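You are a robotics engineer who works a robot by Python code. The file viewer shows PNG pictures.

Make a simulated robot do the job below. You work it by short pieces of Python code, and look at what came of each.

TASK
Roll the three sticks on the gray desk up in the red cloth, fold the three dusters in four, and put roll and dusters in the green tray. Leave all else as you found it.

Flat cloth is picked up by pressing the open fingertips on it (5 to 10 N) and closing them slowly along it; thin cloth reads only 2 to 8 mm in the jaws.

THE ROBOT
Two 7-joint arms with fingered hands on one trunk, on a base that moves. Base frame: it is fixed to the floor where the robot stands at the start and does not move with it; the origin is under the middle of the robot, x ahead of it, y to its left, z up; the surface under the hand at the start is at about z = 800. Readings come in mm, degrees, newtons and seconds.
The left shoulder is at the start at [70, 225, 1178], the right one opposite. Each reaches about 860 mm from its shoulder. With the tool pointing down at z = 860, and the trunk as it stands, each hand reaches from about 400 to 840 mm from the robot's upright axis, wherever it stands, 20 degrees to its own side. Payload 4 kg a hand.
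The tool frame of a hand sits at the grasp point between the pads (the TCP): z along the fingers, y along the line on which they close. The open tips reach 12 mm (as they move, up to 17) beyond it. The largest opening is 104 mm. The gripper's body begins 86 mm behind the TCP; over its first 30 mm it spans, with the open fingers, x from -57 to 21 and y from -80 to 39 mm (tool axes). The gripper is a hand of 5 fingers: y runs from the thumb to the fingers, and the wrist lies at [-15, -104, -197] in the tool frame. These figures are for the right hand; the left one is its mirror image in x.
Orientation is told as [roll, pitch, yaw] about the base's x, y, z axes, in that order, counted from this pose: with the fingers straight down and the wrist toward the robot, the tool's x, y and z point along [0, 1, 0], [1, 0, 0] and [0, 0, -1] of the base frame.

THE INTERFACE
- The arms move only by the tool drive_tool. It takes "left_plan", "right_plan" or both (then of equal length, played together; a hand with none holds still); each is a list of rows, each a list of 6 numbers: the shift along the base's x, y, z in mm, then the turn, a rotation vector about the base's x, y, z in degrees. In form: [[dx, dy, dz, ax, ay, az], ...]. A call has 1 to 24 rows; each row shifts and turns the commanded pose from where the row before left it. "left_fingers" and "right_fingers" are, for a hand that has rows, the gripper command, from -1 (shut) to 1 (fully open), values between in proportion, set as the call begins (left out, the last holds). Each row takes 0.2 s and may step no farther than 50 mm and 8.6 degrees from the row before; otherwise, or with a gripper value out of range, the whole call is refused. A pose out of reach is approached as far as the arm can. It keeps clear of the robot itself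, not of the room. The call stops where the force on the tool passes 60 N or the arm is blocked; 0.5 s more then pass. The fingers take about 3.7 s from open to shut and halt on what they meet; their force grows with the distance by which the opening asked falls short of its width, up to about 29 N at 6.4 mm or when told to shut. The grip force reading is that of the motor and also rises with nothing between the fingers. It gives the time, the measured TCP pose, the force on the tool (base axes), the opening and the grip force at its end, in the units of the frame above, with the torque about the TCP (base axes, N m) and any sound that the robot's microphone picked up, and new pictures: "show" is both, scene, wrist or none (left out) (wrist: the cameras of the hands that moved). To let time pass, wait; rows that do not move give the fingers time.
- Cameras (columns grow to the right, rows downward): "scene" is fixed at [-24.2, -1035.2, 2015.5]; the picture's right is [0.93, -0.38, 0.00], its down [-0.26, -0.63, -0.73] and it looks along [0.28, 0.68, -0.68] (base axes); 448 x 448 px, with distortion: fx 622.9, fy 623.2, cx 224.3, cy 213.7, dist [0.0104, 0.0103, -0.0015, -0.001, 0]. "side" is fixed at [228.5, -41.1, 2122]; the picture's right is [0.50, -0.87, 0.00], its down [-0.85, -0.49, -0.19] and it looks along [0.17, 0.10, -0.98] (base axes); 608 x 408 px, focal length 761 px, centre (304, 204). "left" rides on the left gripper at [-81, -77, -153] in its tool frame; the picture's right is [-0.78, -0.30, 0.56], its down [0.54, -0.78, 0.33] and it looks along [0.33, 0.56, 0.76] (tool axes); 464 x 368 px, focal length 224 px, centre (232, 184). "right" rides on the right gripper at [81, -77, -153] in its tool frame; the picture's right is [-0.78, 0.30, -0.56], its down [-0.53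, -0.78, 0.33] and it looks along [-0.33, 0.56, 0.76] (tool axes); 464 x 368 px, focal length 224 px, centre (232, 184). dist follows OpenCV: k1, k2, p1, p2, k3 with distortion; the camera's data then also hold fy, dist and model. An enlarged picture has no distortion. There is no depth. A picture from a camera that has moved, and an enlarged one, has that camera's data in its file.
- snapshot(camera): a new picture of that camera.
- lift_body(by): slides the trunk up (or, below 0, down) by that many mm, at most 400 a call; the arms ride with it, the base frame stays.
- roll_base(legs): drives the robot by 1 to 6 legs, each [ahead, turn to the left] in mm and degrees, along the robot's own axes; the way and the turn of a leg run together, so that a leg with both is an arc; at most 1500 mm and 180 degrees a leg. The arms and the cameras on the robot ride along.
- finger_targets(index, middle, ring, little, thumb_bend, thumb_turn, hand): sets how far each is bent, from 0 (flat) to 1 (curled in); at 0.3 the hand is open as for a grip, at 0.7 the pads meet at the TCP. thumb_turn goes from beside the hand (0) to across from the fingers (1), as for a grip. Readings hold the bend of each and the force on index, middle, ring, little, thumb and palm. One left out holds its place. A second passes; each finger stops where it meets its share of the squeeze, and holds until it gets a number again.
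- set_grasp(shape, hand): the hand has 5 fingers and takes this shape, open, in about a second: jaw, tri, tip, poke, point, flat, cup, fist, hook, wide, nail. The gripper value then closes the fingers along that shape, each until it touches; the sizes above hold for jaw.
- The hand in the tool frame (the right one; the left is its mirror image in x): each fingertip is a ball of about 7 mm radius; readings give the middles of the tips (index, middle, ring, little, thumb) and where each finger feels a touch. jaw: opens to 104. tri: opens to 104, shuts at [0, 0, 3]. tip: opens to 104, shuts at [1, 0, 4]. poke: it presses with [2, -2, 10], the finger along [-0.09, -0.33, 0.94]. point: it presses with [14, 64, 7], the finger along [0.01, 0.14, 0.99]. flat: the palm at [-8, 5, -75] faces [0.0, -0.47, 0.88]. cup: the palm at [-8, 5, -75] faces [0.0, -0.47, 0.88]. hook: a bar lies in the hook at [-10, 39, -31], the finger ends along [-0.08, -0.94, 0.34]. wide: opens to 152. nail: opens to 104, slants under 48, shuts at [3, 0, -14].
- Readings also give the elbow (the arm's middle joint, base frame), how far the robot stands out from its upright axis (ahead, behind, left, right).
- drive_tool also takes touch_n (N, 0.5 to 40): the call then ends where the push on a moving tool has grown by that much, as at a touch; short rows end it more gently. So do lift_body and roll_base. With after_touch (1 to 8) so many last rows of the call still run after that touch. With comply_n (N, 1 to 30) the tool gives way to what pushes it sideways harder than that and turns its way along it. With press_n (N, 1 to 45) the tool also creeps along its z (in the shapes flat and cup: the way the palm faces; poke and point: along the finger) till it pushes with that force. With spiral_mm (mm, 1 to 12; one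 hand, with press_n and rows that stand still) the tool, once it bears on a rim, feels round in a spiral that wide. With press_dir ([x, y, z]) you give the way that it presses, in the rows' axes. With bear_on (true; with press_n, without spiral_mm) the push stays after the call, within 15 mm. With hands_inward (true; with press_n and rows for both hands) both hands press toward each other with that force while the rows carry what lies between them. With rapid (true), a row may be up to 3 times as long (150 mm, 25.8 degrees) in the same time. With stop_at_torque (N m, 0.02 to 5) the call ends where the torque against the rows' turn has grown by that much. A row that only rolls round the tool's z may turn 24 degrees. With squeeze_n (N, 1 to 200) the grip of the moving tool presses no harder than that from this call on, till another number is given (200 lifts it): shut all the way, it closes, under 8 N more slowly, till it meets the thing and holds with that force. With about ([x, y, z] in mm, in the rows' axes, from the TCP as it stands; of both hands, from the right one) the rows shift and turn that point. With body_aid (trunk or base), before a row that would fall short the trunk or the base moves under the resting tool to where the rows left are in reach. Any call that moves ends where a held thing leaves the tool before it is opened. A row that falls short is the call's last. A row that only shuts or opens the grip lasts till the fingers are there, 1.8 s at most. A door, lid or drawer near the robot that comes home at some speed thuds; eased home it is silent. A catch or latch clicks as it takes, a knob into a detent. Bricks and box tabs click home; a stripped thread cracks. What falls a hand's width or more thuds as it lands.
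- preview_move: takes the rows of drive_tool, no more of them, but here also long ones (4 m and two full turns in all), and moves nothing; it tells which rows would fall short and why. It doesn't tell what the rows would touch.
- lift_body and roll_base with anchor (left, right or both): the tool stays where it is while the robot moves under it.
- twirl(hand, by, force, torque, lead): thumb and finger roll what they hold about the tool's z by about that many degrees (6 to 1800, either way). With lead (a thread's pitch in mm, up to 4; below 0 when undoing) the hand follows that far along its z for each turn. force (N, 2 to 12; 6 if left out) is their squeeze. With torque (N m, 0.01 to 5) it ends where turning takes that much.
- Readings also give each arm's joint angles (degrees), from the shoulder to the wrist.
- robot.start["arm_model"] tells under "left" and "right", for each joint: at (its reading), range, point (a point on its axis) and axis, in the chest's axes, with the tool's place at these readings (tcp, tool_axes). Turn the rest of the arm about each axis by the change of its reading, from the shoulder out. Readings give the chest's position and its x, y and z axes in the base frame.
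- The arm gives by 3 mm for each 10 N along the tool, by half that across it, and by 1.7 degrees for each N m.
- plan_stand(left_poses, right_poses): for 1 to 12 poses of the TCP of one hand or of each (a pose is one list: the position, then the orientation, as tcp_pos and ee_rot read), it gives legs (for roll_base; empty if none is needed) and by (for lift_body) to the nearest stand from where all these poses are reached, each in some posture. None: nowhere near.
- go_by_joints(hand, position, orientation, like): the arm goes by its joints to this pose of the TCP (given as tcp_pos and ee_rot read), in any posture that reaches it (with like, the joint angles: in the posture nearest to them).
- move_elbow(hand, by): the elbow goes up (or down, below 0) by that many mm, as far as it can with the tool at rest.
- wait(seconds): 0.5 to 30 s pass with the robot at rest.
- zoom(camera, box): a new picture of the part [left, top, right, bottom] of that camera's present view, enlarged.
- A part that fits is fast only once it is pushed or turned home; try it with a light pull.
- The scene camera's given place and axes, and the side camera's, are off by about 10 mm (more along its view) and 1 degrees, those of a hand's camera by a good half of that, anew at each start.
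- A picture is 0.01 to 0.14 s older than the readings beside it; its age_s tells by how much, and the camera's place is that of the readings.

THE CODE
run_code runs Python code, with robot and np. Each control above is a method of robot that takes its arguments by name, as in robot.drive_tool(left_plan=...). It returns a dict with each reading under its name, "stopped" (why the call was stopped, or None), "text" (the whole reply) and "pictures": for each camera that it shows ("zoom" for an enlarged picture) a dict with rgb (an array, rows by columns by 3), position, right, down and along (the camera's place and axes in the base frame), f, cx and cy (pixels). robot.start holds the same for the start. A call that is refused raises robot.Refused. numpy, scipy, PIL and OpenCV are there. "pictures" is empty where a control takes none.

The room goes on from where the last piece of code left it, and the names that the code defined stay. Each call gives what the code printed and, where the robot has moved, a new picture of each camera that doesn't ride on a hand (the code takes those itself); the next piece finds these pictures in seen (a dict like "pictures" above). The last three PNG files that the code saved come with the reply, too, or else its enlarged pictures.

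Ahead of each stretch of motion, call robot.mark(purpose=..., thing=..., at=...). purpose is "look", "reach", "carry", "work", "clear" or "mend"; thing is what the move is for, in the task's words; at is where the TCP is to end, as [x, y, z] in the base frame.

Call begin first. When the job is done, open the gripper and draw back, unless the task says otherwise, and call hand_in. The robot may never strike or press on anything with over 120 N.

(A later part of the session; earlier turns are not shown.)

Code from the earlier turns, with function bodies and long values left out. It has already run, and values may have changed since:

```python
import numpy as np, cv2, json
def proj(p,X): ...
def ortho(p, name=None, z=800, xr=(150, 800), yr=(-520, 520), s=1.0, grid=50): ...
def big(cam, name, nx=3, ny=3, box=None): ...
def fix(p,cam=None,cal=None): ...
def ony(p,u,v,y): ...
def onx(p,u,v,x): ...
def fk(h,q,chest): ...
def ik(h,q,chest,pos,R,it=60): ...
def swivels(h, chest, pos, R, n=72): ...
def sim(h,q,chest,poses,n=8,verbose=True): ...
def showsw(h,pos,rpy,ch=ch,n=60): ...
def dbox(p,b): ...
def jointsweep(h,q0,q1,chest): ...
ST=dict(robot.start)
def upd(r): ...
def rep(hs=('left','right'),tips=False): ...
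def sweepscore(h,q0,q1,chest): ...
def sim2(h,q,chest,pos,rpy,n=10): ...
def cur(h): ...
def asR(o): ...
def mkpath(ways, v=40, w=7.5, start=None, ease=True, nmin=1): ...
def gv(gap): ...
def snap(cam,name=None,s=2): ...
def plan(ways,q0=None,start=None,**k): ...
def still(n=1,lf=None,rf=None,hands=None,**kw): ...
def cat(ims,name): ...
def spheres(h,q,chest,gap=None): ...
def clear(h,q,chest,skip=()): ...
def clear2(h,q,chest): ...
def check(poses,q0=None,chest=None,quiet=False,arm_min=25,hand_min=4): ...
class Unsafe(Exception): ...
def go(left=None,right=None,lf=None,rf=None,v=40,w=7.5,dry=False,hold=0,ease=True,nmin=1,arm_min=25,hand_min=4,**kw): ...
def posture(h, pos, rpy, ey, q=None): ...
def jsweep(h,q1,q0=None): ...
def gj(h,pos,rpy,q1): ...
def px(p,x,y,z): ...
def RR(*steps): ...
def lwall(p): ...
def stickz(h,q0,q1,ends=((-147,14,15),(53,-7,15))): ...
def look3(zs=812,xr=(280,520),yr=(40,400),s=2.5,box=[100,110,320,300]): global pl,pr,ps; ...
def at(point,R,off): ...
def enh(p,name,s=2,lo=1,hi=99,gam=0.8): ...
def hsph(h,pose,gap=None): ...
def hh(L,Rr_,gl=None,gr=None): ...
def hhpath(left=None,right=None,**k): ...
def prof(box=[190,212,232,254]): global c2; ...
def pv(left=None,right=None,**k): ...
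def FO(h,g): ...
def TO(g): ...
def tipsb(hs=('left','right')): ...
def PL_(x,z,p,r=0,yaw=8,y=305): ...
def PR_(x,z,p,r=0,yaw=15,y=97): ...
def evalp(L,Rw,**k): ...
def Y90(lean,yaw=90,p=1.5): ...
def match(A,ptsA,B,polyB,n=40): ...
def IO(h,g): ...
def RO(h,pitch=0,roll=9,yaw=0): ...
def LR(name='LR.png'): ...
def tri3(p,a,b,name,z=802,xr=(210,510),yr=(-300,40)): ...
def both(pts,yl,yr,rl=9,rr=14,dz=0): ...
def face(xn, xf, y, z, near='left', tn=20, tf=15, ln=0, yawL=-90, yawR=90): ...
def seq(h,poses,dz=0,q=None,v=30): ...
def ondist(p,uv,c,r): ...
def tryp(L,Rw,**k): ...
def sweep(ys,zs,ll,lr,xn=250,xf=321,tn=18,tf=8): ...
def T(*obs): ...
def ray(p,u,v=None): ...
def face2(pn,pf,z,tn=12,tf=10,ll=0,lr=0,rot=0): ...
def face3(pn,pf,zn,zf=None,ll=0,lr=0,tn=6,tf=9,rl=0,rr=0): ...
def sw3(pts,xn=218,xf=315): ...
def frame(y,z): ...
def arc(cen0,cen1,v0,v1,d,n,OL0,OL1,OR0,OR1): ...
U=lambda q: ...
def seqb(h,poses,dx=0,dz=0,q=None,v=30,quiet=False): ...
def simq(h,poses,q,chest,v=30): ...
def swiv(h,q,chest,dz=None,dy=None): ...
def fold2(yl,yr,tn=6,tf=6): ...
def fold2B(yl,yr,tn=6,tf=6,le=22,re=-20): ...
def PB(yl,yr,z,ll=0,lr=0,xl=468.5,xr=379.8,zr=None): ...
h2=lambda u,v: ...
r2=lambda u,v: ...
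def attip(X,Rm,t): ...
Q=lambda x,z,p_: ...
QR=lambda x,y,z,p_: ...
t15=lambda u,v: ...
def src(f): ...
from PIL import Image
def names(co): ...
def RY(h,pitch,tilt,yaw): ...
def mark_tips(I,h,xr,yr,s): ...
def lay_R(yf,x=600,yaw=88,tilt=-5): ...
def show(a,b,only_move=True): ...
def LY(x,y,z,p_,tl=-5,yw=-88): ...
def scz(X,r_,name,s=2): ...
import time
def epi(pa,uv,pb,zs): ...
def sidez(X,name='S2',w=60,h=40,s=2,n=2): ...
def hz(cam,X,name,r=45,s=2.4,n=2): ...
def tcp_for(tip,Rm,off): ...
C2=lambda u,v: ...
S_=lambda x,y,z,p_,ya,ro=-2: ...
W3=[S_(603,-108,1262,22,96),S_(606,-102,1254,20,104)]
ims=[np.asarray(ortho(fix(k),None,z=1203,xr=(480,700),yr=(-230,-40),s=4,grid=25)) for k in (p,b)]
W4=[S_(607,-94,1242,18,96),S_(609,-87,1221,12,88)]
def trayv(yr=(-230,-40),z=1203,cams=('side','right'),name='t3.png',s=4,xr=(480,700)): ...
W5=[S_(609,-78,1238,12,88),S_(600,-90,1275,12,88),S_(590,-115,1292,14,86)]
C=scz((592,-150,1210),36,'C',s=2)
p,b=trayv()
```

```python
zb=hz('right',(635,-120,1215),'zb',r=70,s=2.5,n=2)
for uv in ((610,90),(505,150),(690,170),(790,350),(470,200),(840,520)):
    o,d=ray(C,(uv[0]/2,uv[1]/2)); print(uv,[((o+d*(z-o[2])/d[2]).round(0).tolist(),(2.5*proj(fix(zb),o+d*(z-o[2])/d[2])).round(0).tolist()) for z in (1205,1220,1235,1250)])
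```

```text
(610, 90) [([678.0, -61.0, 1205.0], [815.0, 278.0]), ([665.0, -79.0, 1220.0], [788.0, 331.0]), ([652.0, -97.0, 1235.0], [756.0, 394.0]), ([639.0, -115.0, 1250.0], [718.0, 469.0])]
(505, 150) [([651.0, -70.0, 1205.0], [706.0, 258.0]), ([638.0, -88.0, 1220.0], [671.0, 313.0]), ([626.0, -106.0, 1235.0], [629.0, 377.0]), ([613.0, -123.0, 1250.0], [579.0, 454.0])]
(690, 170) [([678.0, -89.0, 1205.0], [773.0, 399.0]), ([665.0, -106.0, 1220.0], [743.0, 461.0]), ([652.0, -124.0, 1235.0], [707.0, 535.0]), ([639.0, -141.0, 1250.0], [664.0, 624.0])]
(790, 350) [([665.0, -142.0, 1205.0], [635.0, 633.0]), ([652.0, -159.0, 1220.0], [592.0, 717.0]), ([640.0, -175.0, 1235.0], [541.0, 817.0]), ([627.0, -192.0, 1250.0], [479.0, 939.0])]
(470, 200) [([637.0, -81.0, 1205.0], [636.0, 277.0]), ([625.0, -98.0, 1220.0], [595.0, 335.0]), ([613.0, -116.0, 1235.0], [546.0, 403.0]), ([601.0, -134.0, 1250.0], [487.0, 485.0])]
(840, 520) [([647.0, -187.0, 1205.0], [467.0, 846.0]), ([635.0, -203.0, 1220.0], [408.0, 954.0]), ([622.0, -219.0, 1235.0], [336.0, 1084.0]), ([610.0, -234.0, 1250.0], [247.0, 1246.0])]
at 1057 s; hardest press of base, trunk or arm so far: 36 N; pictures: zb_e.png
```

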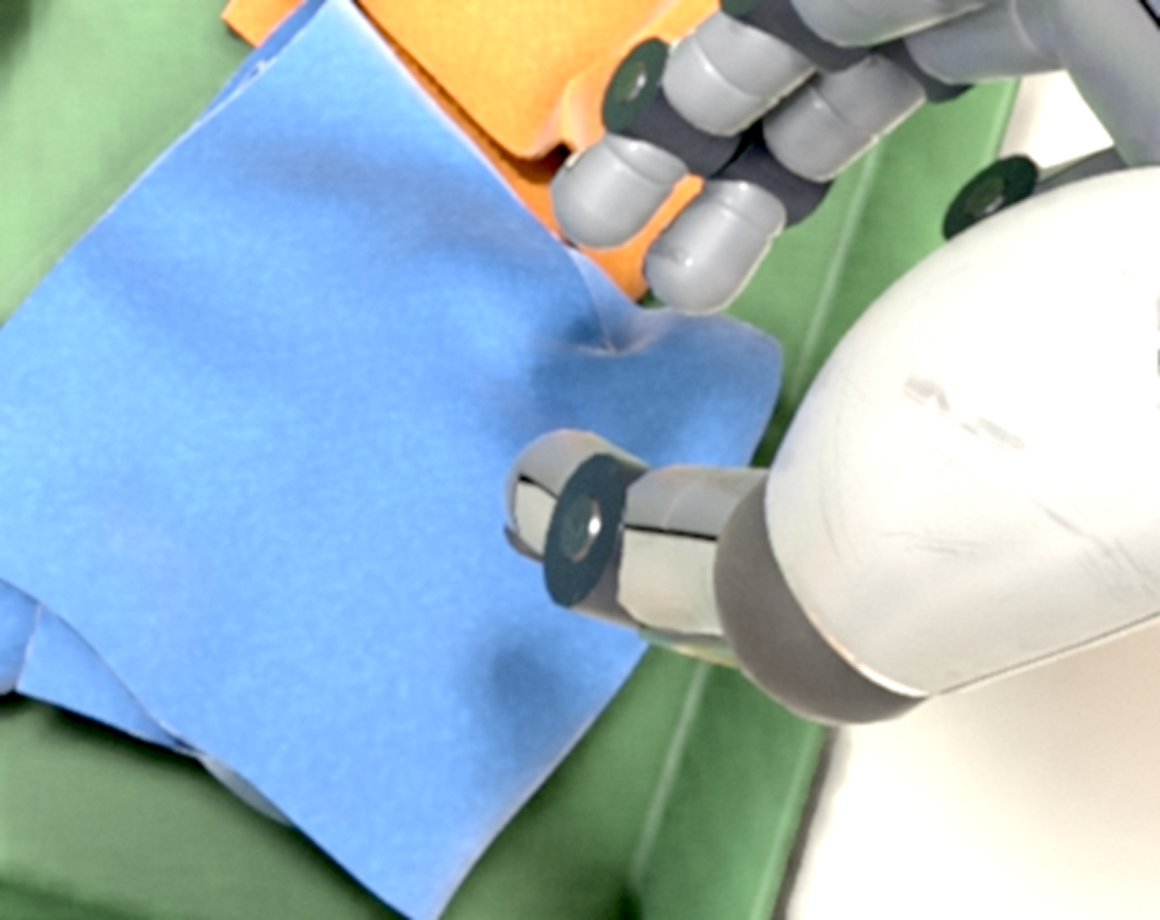

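```python
Rm=RO('right',22,-14,6); ti=(8.9,16.0,4.9)
Wa=[((575,-150,1292),RO('right',17,-6,52)),attip((572,-180,1268),RO('right',20,-12,16),ti),attip((569,-181.5,1236),Rm,ti)]
seq('right',Wa+[attip((568,-181.5,1203),Rm,ti),attip((544,-181.5,1203),Rm,ti)])
P,_=attip((568,-181.5,1203),Rm,ti); print([ (P+Rm@np.array(t)).round(0) for t in (ti,(-9.3,15.5,4.9),(-0.3,-16,3))])
print(tryp(None,Wa,v=14,w=7))
```

```text
right [ 575 -150 1292] q [ 83.  30. -65.  79.  77. -89.  -9.] elb [ 326. -377. 1412.] err 0.0 mg 24 arm 125 ('fore0.8', 'bwall') hand 52 ('hand8', 'bwall')
   right [ 562. -191. 1280.] q [ 84.  33. -70.  85.  65. -97.  25.] elb [ 319. -391. 1416.] err 0.0 mg 18 arm 165 ('fore0.8', 'bwall') hand 37 ('hand1', 'tray_r')
   right [ 558. -190. 1248.] q [ 82.  32. -72.  84.  62. -99.  34.] elb [ 323. -381. 1404.] err 0.0 mg 16 arm 170 ('fore0.5', 'tray_r') hand 9 ('hand1', 'tray_r')
   right [ 557. -190. 1215.] q [ 79.  32. -74.  85.  60. -96.  35.] elb [ 319. -383. 1389.] err 0.0 mg 18 arm 146 ('fore0.8', 'tray_f') hand -10 ('hand2', 'tray_r')
   right [ 533. -190. 1215.] q [ 78.  35. -73.  91.  61. -97.  38.] elb [ 311. -397. 1386.] err 0.0 mg 18 arm 148 ('fore0.8', 'tray_f') hand -10 ('hand2', 'tray_r')
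[array([ 568., -182., 1203.]), array([ 571., -199., 1207.]), array([ 541., -193., 1219.])]
every row is in reach
at 1057 s; hardest press of base, trunk or arm so far: 36 N; pictures: scene, side
```

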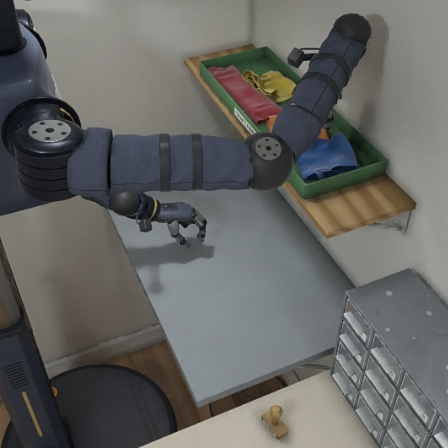

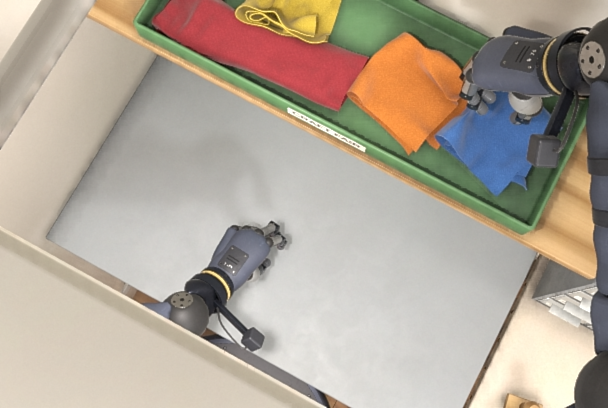

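```python
Rm=RO('right',19,-17,7); ti=(6.2,57,3.2)
Wa=[((565,-150,1296),RO('right',16,-7,52)),attip((568,-180,1266),RO('right',18,-14,16),ti),attip((567,-184,1232),Rm,ti)]
seq('right',Wa)
P,_=attip((567,-184,1203),Rm,ti); print([ (P+Rm@np.array(t)).round(0) for t in (ti,(-11,57,4),(-0.3,-58,2),(-25,-5,-66),(-37,-6,-71))])
robot.mark(purpose='reach',thing='blue duster (inner corners)',at=P.round(0).tolist())
r=go(None,Wa,rf=gv(100),v=14,w=7,hand_min=-15)
rep(('right',)); tipsb(('right',))
C=scz((570,-180,1210),24,'C',s=2)
b=big('right',None,2,2); zb=hz('right',(562,-185,1210),'zb',r=40,s=2.5,n=2)
```

```text
right [ 565 -150 1296] q [ 83.  32. -65.  84.  77. -89.  -7.] elb [ 321. -386. 1411.] err 0.0 mg 24 arm 127 ('fore0.8', 'bwall') hand 55 ('hand8', 'bwall')
   right [ 519. -200. 1288.] q [ 83.  39. -69.  99.  65. -99.  31.] elb [ 299. -420. 1414.] err 0.0 mg 16 arm 181 ('fore0.8', 'bwall') hand 44 ('hand1', 'tray_r')
   right [ 516. -195. 1255.] q [  81.   37.  -72.   99.   61. -102.   40.] elb [ 306. -408. 1402.] err 0.0 mg 13 arm 184 ('fore0.8', 'tray_f') hand 13 ('hand1', 'tray_r')
[array([ 567., -184., 1203.]), array([ 570., -200., 1207.]), array([ 461., -203., 1243.]), array([ 534., -198., 1294.]), array([ 537., -207., 1303.])]
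t 1060.2 stopped None chest [-36.2, 0.2, 1440.4]
right [516.4, -194.4, 1256.2] [-17.1, 19.0, 7.2] F [0.3, -0.6, 0.3] gap 97.3 grip 0.0 ff [0.1, 0.0, 0.0, 0.0, 0.0, 0.0] 
   q [80.9, 36.8, -72.0, 98.6, 60.6, -101.8, 39.4] elbow [307.0, -407.0, 1403.0] clear 8 ('hand1', 'tray_r')
right [[567.5, -180.0, 1232.9], [571.0, -197.9, 1236.8], [529.6, -200.2, 1315.3], [533.6, -209.7, 1325.8], [461.4, -202.4, 1273.2]]
C (448, 448, 3) 5813.8 -716.1 612.5
at 1060 s; hardest press of base, trunk or arm so far: 36 N; pictures: scene, side, C.png, C_e.png, zb_e.png
```

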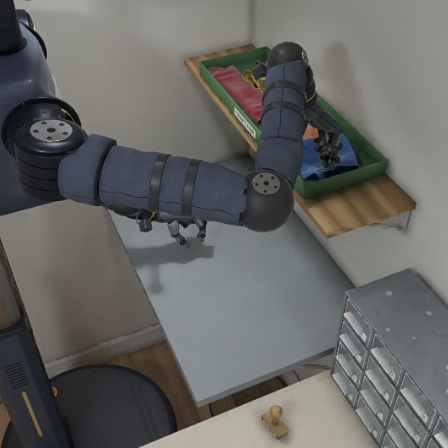

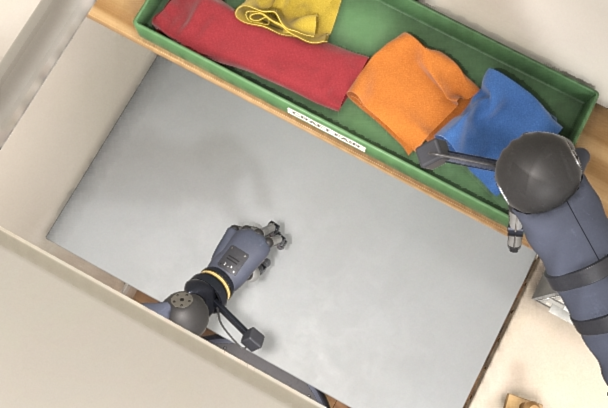

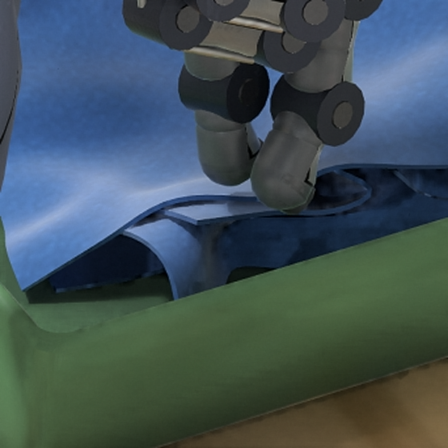

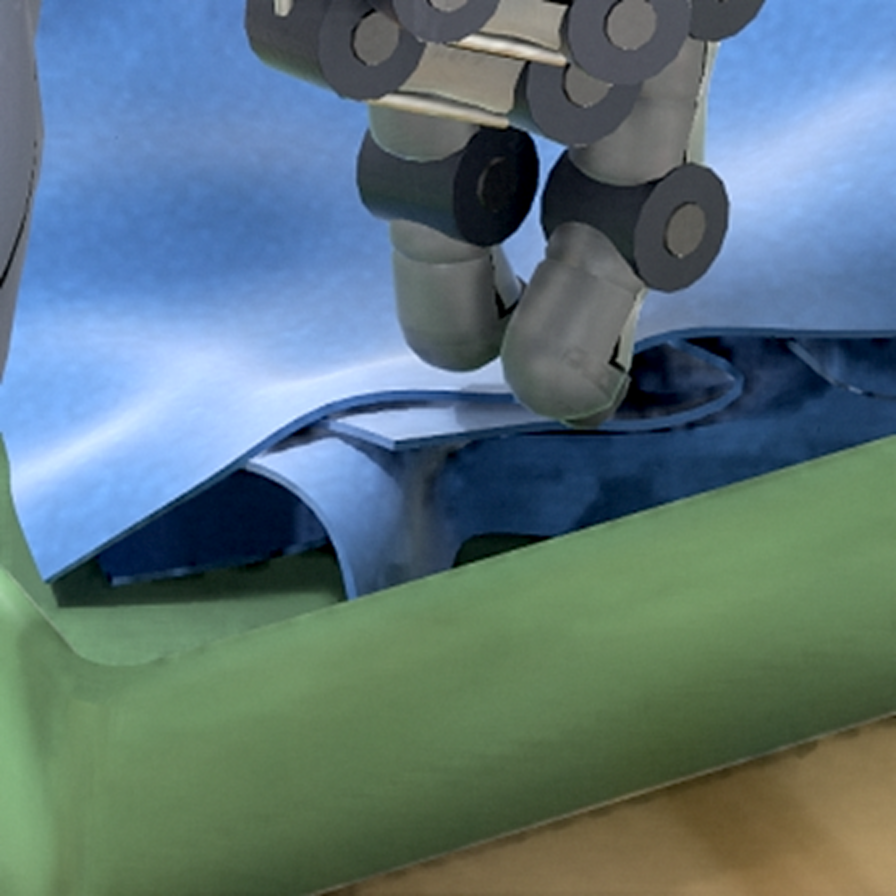

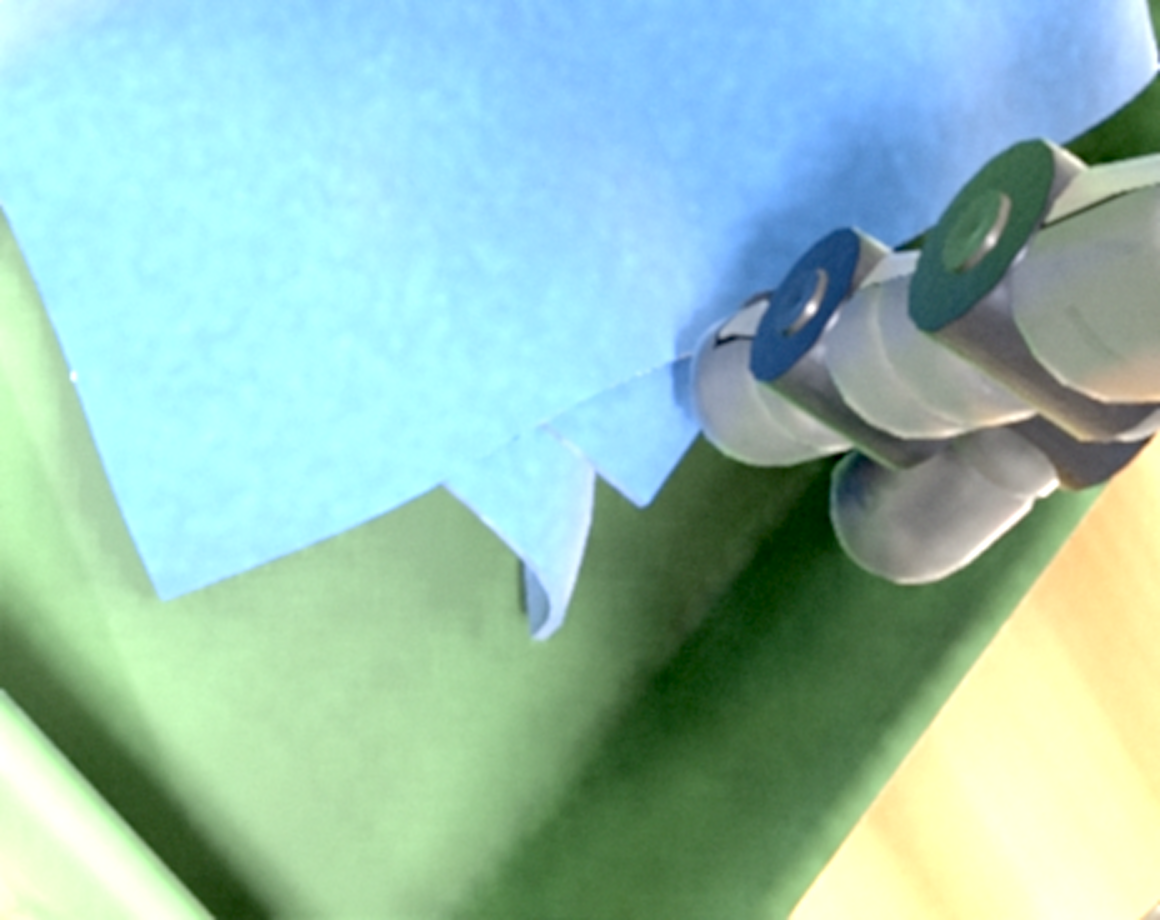

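```python
Z2=lambda u,v:(zb,(u/2.5,v/2.5))
print('L2 corner',T(C2(395,443),Z2(645,505)))
print('L2/L1',T(C2(325,420),Z2(545,425)))
print('L3/L1',T(C2(245,463),Z2(443,485)))
print('L1 corner',T(C2(47,583),Z2(165,598)))
print('L3 edge',T(C2(325,520),Z2(520,555)), T(C2(350,598),Z2(535,638)))
print('index',T(C2(452,315),Z2(760,395)),'middle',T(C2(560,365),Z2(905,505)))
```

```text
L2 corner (array([ 558.3, -186.3, 1219.8]), [0.5, 0.5])
L2/L1 (array([ 556.4, -175.3, 1216. ]), [0.8, 0.8])
L3/L1 (array([ 547.2, -174.1, 1211.8]), [0.6, 0.6])
L1 corner (array([ 526.2, -168.9, 1197.5]), [0.4, 0.4])
L3 edge (array([ 550.4, -185.6, 1210.6]), [0.0, 0.0]) (array([ 548.5, -194.9, 1207. ]), [0.1, 0.1])
index (array([ 567.4, -180.8, 1230.9]), [0.5, 0.5]) middle (array([ 571.2, -197.3, 1234.7]), [0.8, 0.8])
at 1060 s; hardest press of base, trunk or arm so far: 36 N; pictures: none, as the robot has not moved
```

```python
pa,Ra=cur('right'); Ra=asR(Ra)
robot.mark(purpose='work',thing='blue duster (smooth the inner layers)',at=(pa+[-24,-1,-30]).round(0).tolist())
r=go(None,[(pa+[-1.5,-1,-27],Ra)],v=7,hand_min=-30)
r=upd(robot.drive_tool(right_plan=[[0,0,-1,0,0,0]]*2+[[0]*6]*2+[[-3.2,0,0,0,0,0]]*7+[[0]*6],press_n=6.5,press_dir=[0,0,-1]))
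rep(('right',)); tipsb(('right',))
C=scz((570,-180,1210),30,'C',s=2)
zb=hz('right',(562,-170,1205),'zb',r=70,s=2.5,n=2)
```

```text
t 1064.4 stopped None chest [-36.5, 0.1, 1440.4]
right [493.6, -195.2, 1227.0] [-16.9, 18.2, 7.2] F [2.1, -0.5, 5.5] gap 95.8 grip 0.1 ff [0.0, 0.0, 0.1, 0.0, 0.1, 0.0] 
   q [76.8, 39.5, -72.6, 105.0, 58.0, -100.6, 43.3] elbow [295.0, -420.0, 1386.0] clear -10 ('hand2', 'tray_r')
right [[535.4, -183.6, 1206.0], [548.4, -198.7, 1208.3], [506.0, -201.3, 1286.3], [509.9, -210.9, 1296.7], [438.4, -203.2, 1243.3]]
C (448, 448, 3) 4647.8 -527.3 534.3
at 1065 s; hardest press of base, trunk or arm so far: 36 N; pictures: scene, side, C.png, C_e.png, zb_e.png
```

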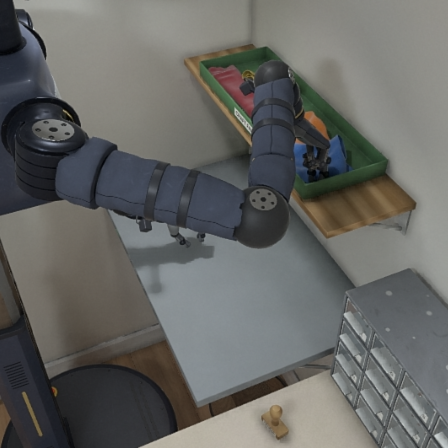

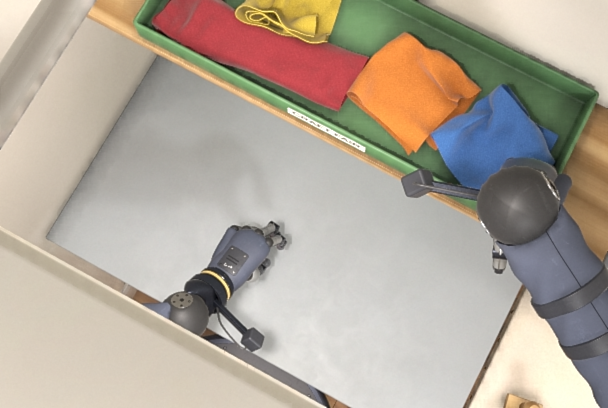

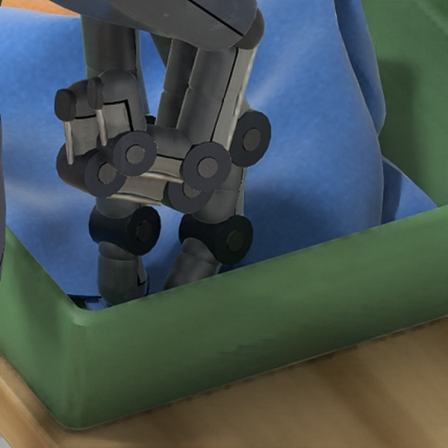

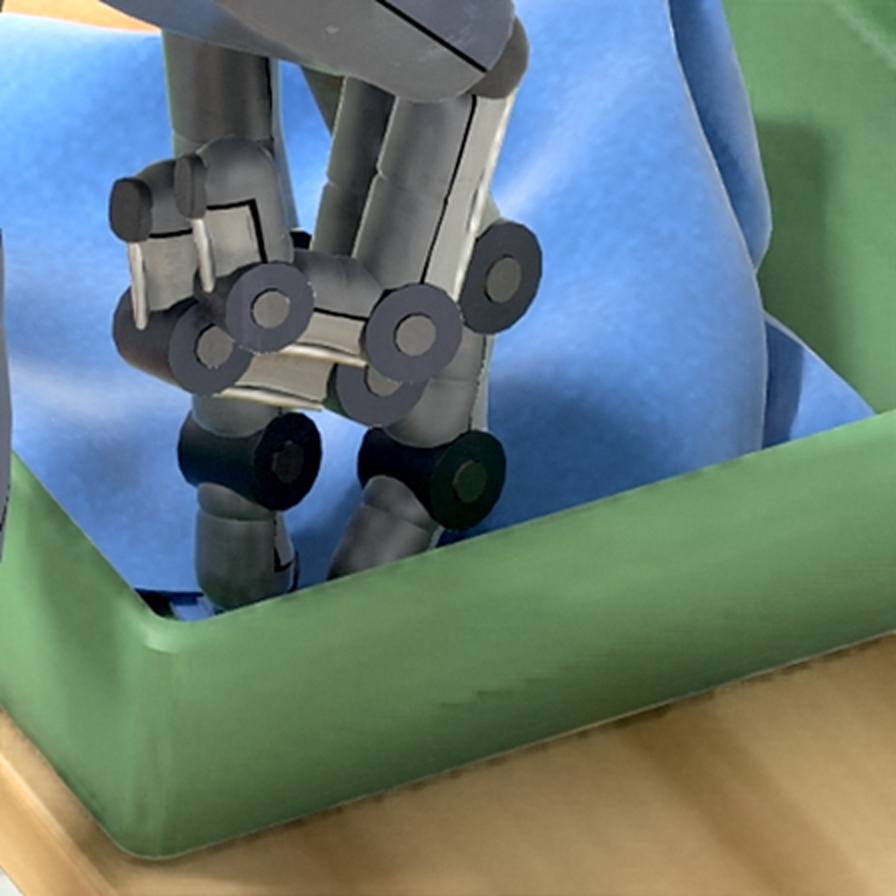

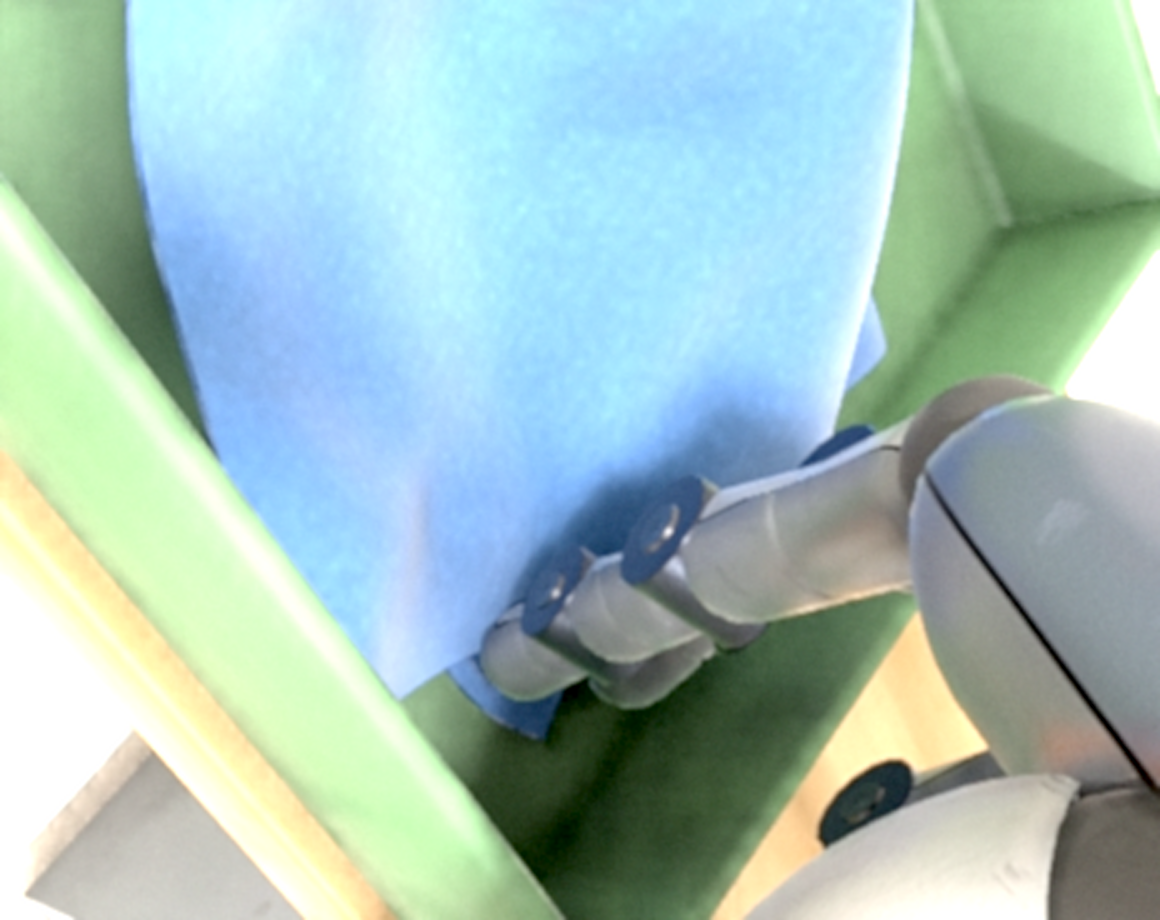

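```python
pa,Ra=cur('right'); Ra=asR(Ra)
robot.mark(purpose='clear',thing='blue duster',at=[500,-175,1300])
r=go(None,[(pa+[1,0,25],Ra),([500,-178,1295],RO('right',17,-10,7))],rf=gv(80),v=10,hand_min=-30)
rep(('right',)); time.sleep(1)
C=scz((592,-150,1210),36,'C',s=2)
p,b=trayv()
```

```text
t 1067.5 stopped None chest [-36.3, -0.1, 1440.4]
right [498.8, -178.2, 1292.3] [-10.1, 17.7, 6.8] F [0.0, -0.7, -0.3] gap 79.8 grip 0.1 ff [0.0, 0.0, 0.1, 0.0, 0.0, 0.2] 
   q [81.3, 37.7, -65.8, 102.1, 65.5, -104.3, 44.5] elbow [304.0, -412.0, 1408.0] clear 47 ('hand2', 'tray_r')
C (448, 448, 3) 3875.9 -415.1 551.4
at 1067 s; hardest press of base, trunk or arm so far: 36 N; pictures: scene, side, C.png, C_e.png, t3.png
```

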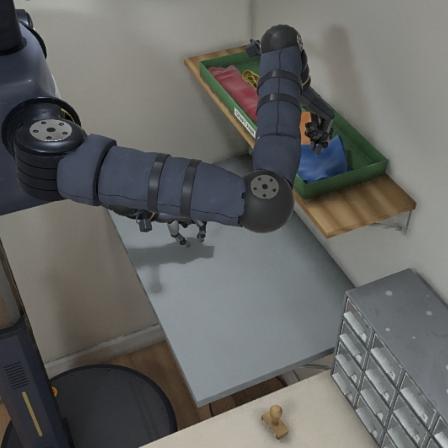

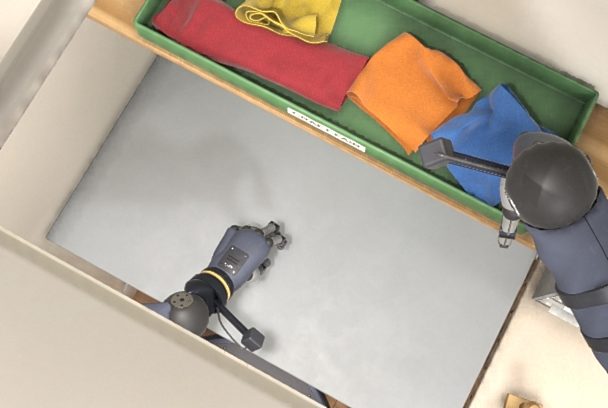

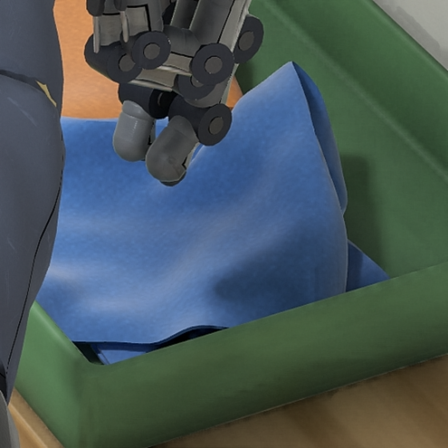

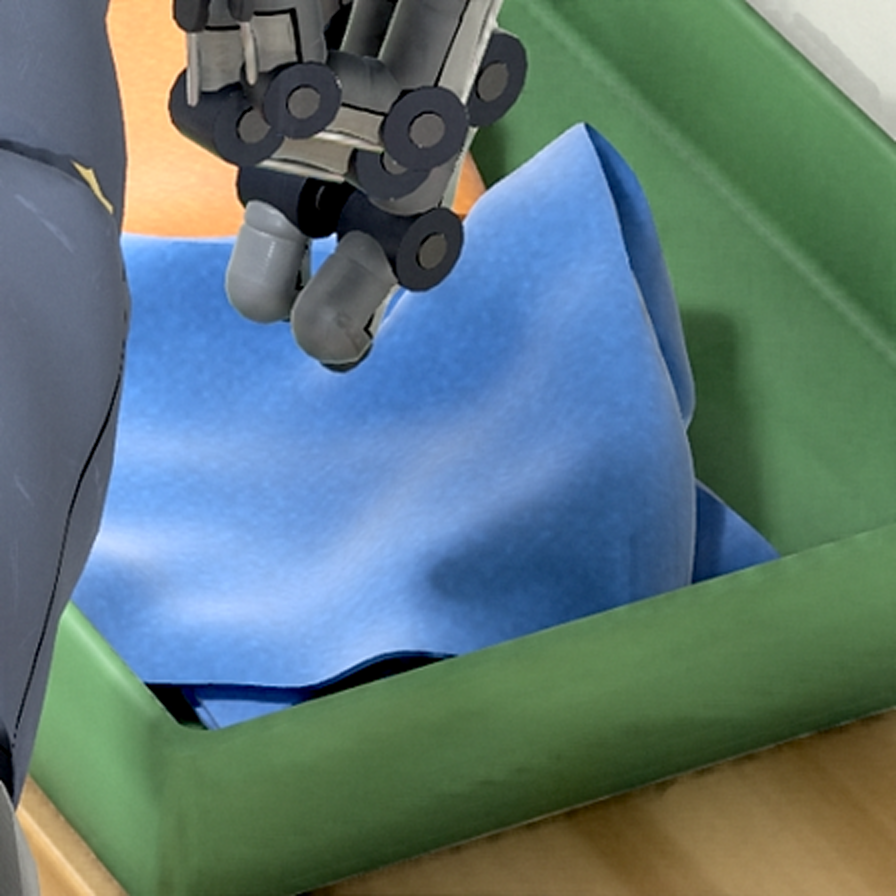

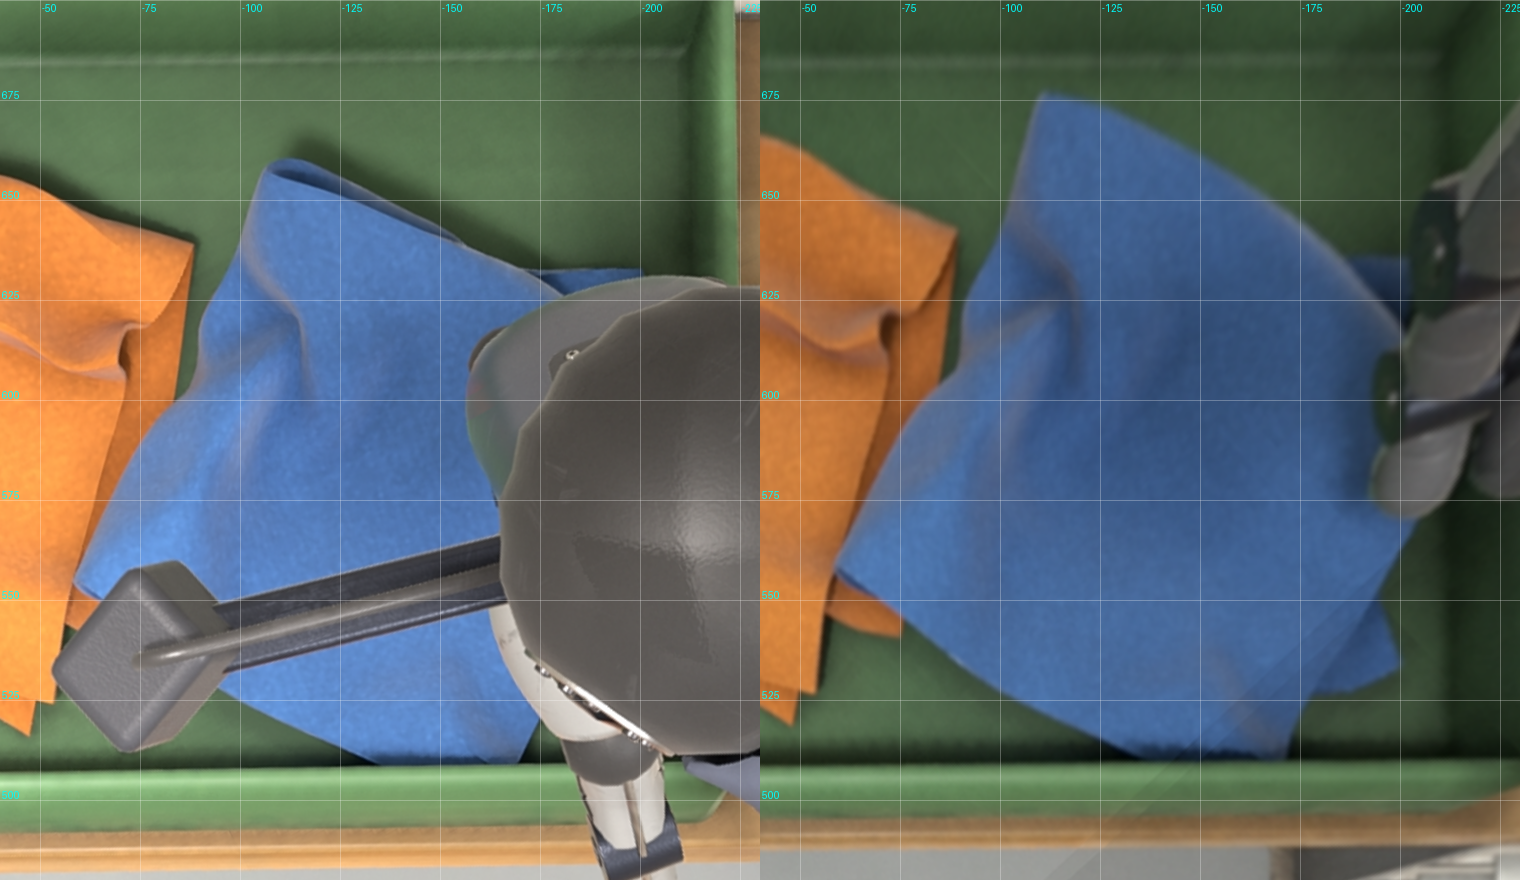

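```python
zb=hz('right',(575,-165,1210),'zb',r=75,s=2.5,n=2)
for uv in ((587,125),(695,480),(692,585),(400,655),(300,690),(150,683),(450,590),(550,450)):
    o,d=ray(C,(uv[0]/2,uv[1]/2)); print(uv,[((o+d*(z-o[2])/d[2]).round(0).tolist(),(2.5*proj(fix(zb),o+d*(z-o[2])/d[2])).round(0).tolist()) for z in (1200,1212,1224,1236)])
```

```text
(587, 125) [([672.0, -63.0, 1200.0], [525.0, -228.0]), ([662.0, -77.0, 1212.0], [572.0, -165.0]), ([652.0, -92.0, 1224.0], [621.0, -98.0]), ([642.0, -106.0, 1236.0], [673.0, -27.0])]
(695, 480) [([634.0, -162.0, 1200.0], [704.0, 275.0]), ([625.0, -175.0, 1212.0], [748.0, 339.0]), ([615.0, -188.0, 1224.0], [795.0, 406.0]), ([606.0, -201.0, 1236.0], [845.0, 477.0])]
(692, 585) [([619.0, -187.0, 1200.0], [729.0, 406.0]), ([609.0, -200.0, 1212.0], [773.0, 470.0]), ([600.0, -212.0, 1224.0], [819.0, 538.0]), ([590.0, -225.0, 1236.0], [868.0, 609.0])]
(400, 655) [([564.0, -184.0, 1200.0], [582.0, 568.0]), ([555.0, -196.0, 1212.0], [627.0, 639.0]), ([547.0, -209.0, 1224.0], [675.0, 714.0]), ([538.0, -221.0, 1236.0], [726.0, 794.0])]
(300, 690) [([544.0, -185.0, 1200.0], [530.0, 642.0]), ([536.0, -197.0, 1212.0], [576.0, 716.0]), ([527.0, -210.0, 1224.0], [625.0, 793.0]), ([519.0, -222.0, 1236.0], [676.0, 876.0])]
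(150, 683) [([522.0, -173.0, 1200.0], [428.0, 684.0]), ([514.0, -186.0, 1212.0], [474.0, 762.0]), ([506.0, -198.0, 1224.0], [524.0, 844.0]), ([498.0, -211.0, 1236.0], [577.0, 932.0])]
(450, 590) [([580.0, -172.0, 1200.0], [592.0, 473.0]), ([572.0, -184.0, 1212.0], [637.0, 543.0]), ([563.0, -197.0, 1224.0], [686.0, 616.0]), ([554.0, -210.0, 1236.0], [736.0, 694.0])]
(550, 450) [([616.0, -145.0, 1200.0], [610.0, 266.0]), ([607.0, -158.0, 1212.0], [656.0, 332.0]), ([597.0, -171.0, 1224.0], [704.0, 403.0]), ([588.0, -184.0, 1236.0], [754.0, 477.0])]
at 1067 s; hardest press of base, trunk or arm so far: 36 N; pictures: zb_e.png
```

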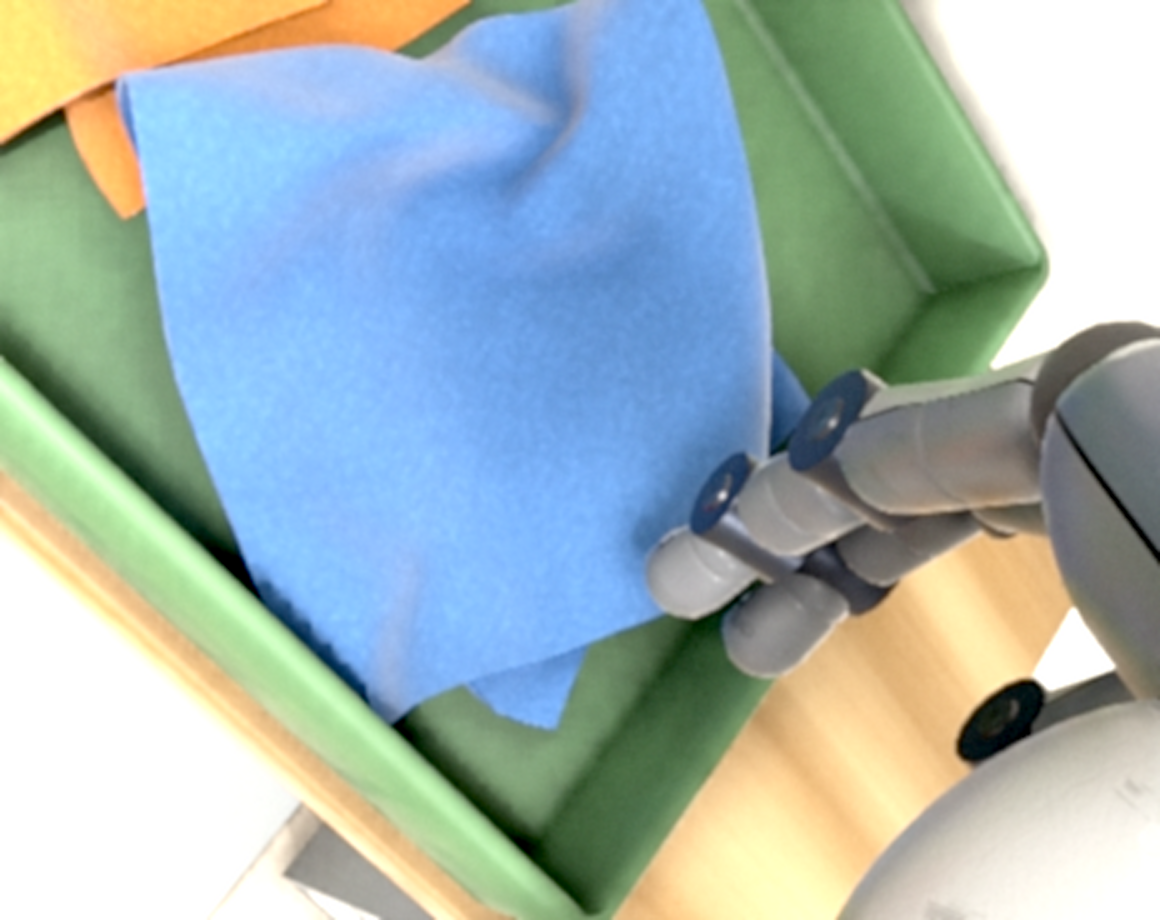

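```python
Rm=RO('right',24,0,3); tm=(-1.5,47.5,4.2)
W=[attip((568,-171,1240),RO('right',22,-3,4),tm),attip((570,-171,1212.5),Rm,tm),attip((582,-171,1210.5),Rm,tm),attip((601,-170,1210.5),Rm,tm)]
seq('right',W)
for w in W: print([ (w[0]+w[1]@np.array(t)).round(0) for t in ST['right_fingertips']][4])
robot.mark(purpose='mend',thing='blue duster (square the top layer)',at=W[-1][0].round(0).tolist())
r=go(None,W[:2],v=10,w=4,hand_min=-30)
r=go(None,W[2:],v=4,w=4,hand_min=-30)
rep(('right',)); tipsb(('right',))
C=scz((592,-150,1210),36,'C',s=2)
p,b=trayv()
```

```text
right [ 525. -172. 1262.] q [  78.   35.  -65.   92.   67. -100.   44.] elb [ 308. -402. 1391.] err 0.0 mg 13 arm 183 ('fore0.5', 'tray_r') hand 15 ('hand2', 'tray_r')
   right [ 528. -172. 1236.] q [ 75.  36. -65.  90.  68. -97.  45.] elb [ 305. -403. 1377.] err 0.0 mg 18 arm 163 ('fore0.8', 'tray_r') hand -2 ('hand3', 'tray_r')
   right [ 540. -172. 1234.] q [ 76.  34. -65.  86.  67. -96.  43.] elb [ 310. -396. 1378.] err 0.0 mg 19 arm 160 ('fore0.8', 'tray_r') hand -4 ('hand3', 'tray_r')
   right [ 559. -171. 1234.] q [ 77.  32. -65.  81.  67. -95.  40.] elb [ 317. -384. 1381.] err 0.0 mg 20 arm 157 ('fore0.5', 'tray_r') hand -4 ('hand3', 'tray_r')
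[ 480. -176. 1277.]
[ 483. -174. 1252.]
[ 495. -174. 1250.]
[ 514. -173. 1250.]
t 1071.6 stopped None chest [-36.2, -0.1, 1441.0]
right [559.5, -170.7, 1233.4] [0.3, 24.0, 3.2] F [0.2, -1.4, 1.3] gap 79.6 grip 0.0 ff [0.0, 0.0, 0.0, 0.0, 0.1, 0.0] 
   q [76.5, 32.0, -65.5, 80.9, 67.2, -94.8, 40.1] elbow [317.0, -385.0, 1382.0] clear -4 ('hand3', 'tray_r')
right [[599.6, -158.3, 1209.8], [600.6, -177.4, 1210.9], [576.3, -194.8, 1286.7], [578.9, -206.4, 1292.6], [514.1, -173.2, 1250.1]]
C (448, 448, 3) 3875.9 -415.1 551.4
at 1072 s; hardest press of base, trunk or arm so far: 36 N; pictures: scene, side, C.png, C_e.png, t3.png
```

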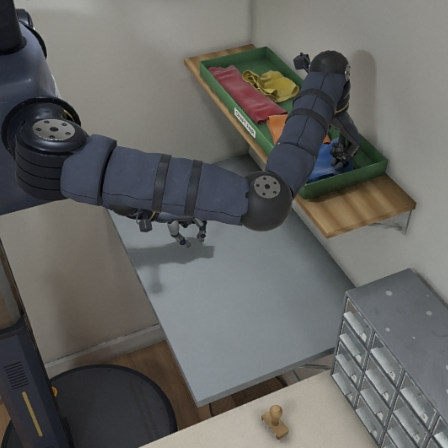

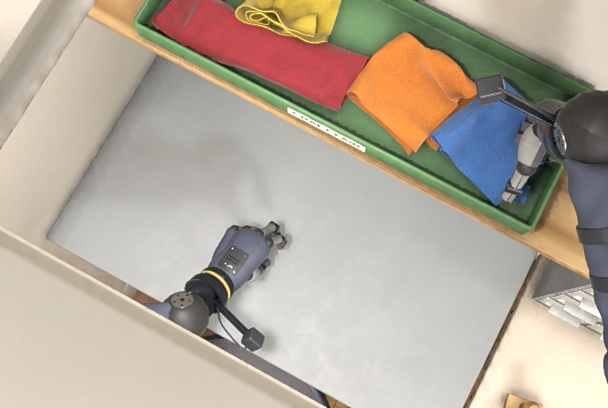

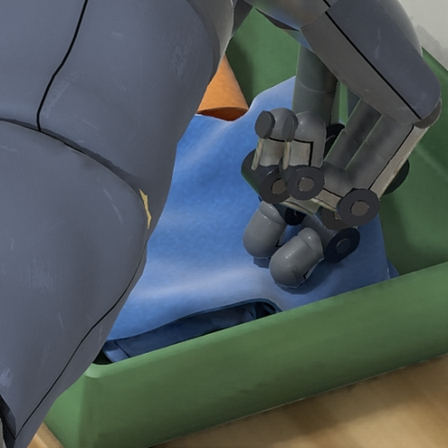

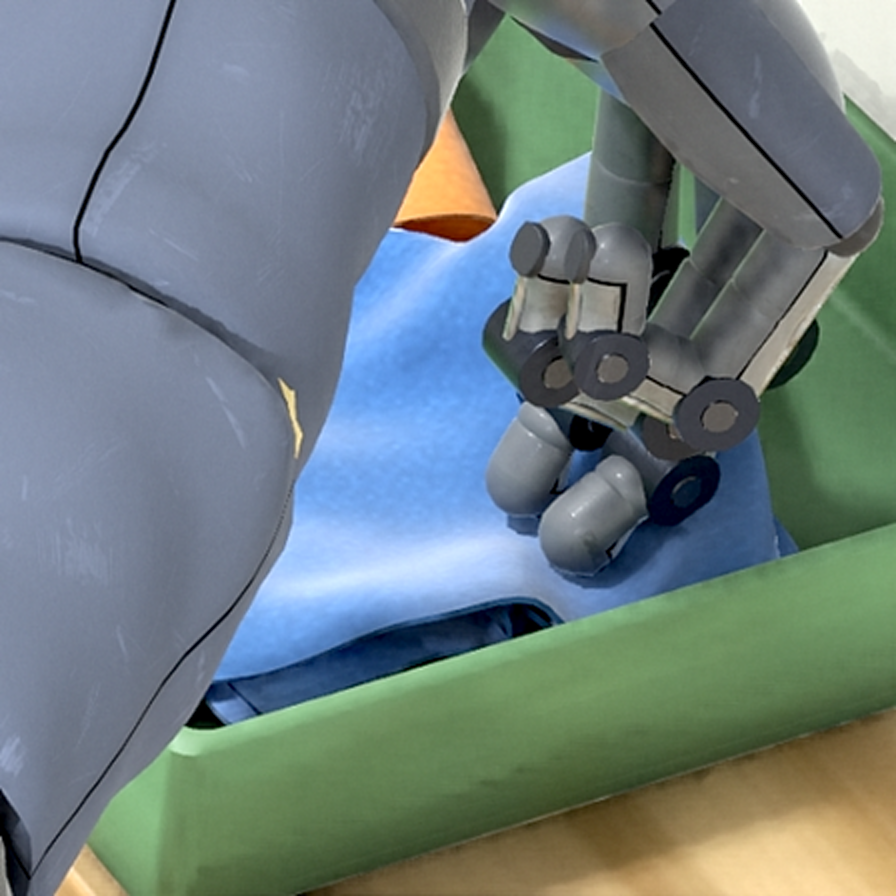

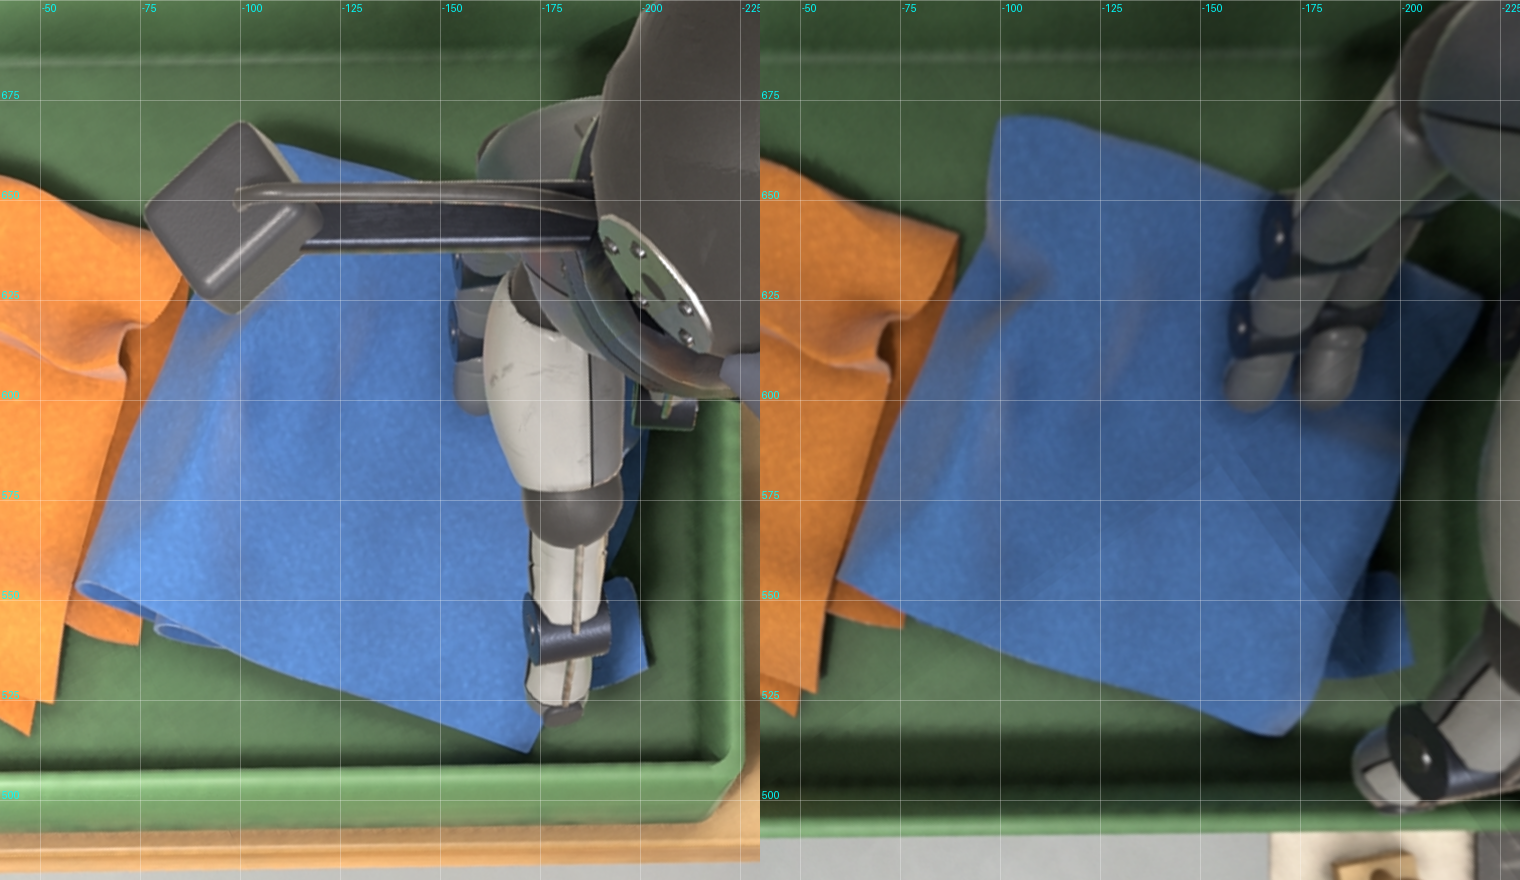

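```python
W=[attip((617,-168,1210.5),Rm,tm)]
r=go(None,W,v=4,w=4,hand_min=-30)
robot.mark(purpose='clear',thing='blue duster',at=[545,-150,1295])
W=[attip((617,-167,1235),Rm,tm),((545,-150,1295),RO('right',17,0,3))]
r=go(None,W,v=10,w=4,hand_min=-30)
rep(('right',)); time.sleep(1)
C=scz((592,-150,1210),36,'C',s=2)
p,b=trayv()
```

```text
t 1075.4 stopped None chest [-36.1, -0.0, 1441.0]
right [545.5, -149.7, 1295.1] [-0.5, 17.1, 2.8] F [1.3, -0.2, 0.5] gap 79.8 grip 0.0 ff [0.0, 0.0, 0.0, 0.0, 0.1, 0.0] 
   q [80.5, 32.5, -62.9, 90.3, 65.6, -99.0, 46.9] elbow [319.0, -388.0, 1402.0] clear 57 ('hand2', 'tray_r')
C (448, 448, 3) 3875.9 -415.1 551.4
at 1075 s; hardest press of base, trunk or arm so far: 36 N; pictures: scene, side, C.png, C_e.png, t3.png
```

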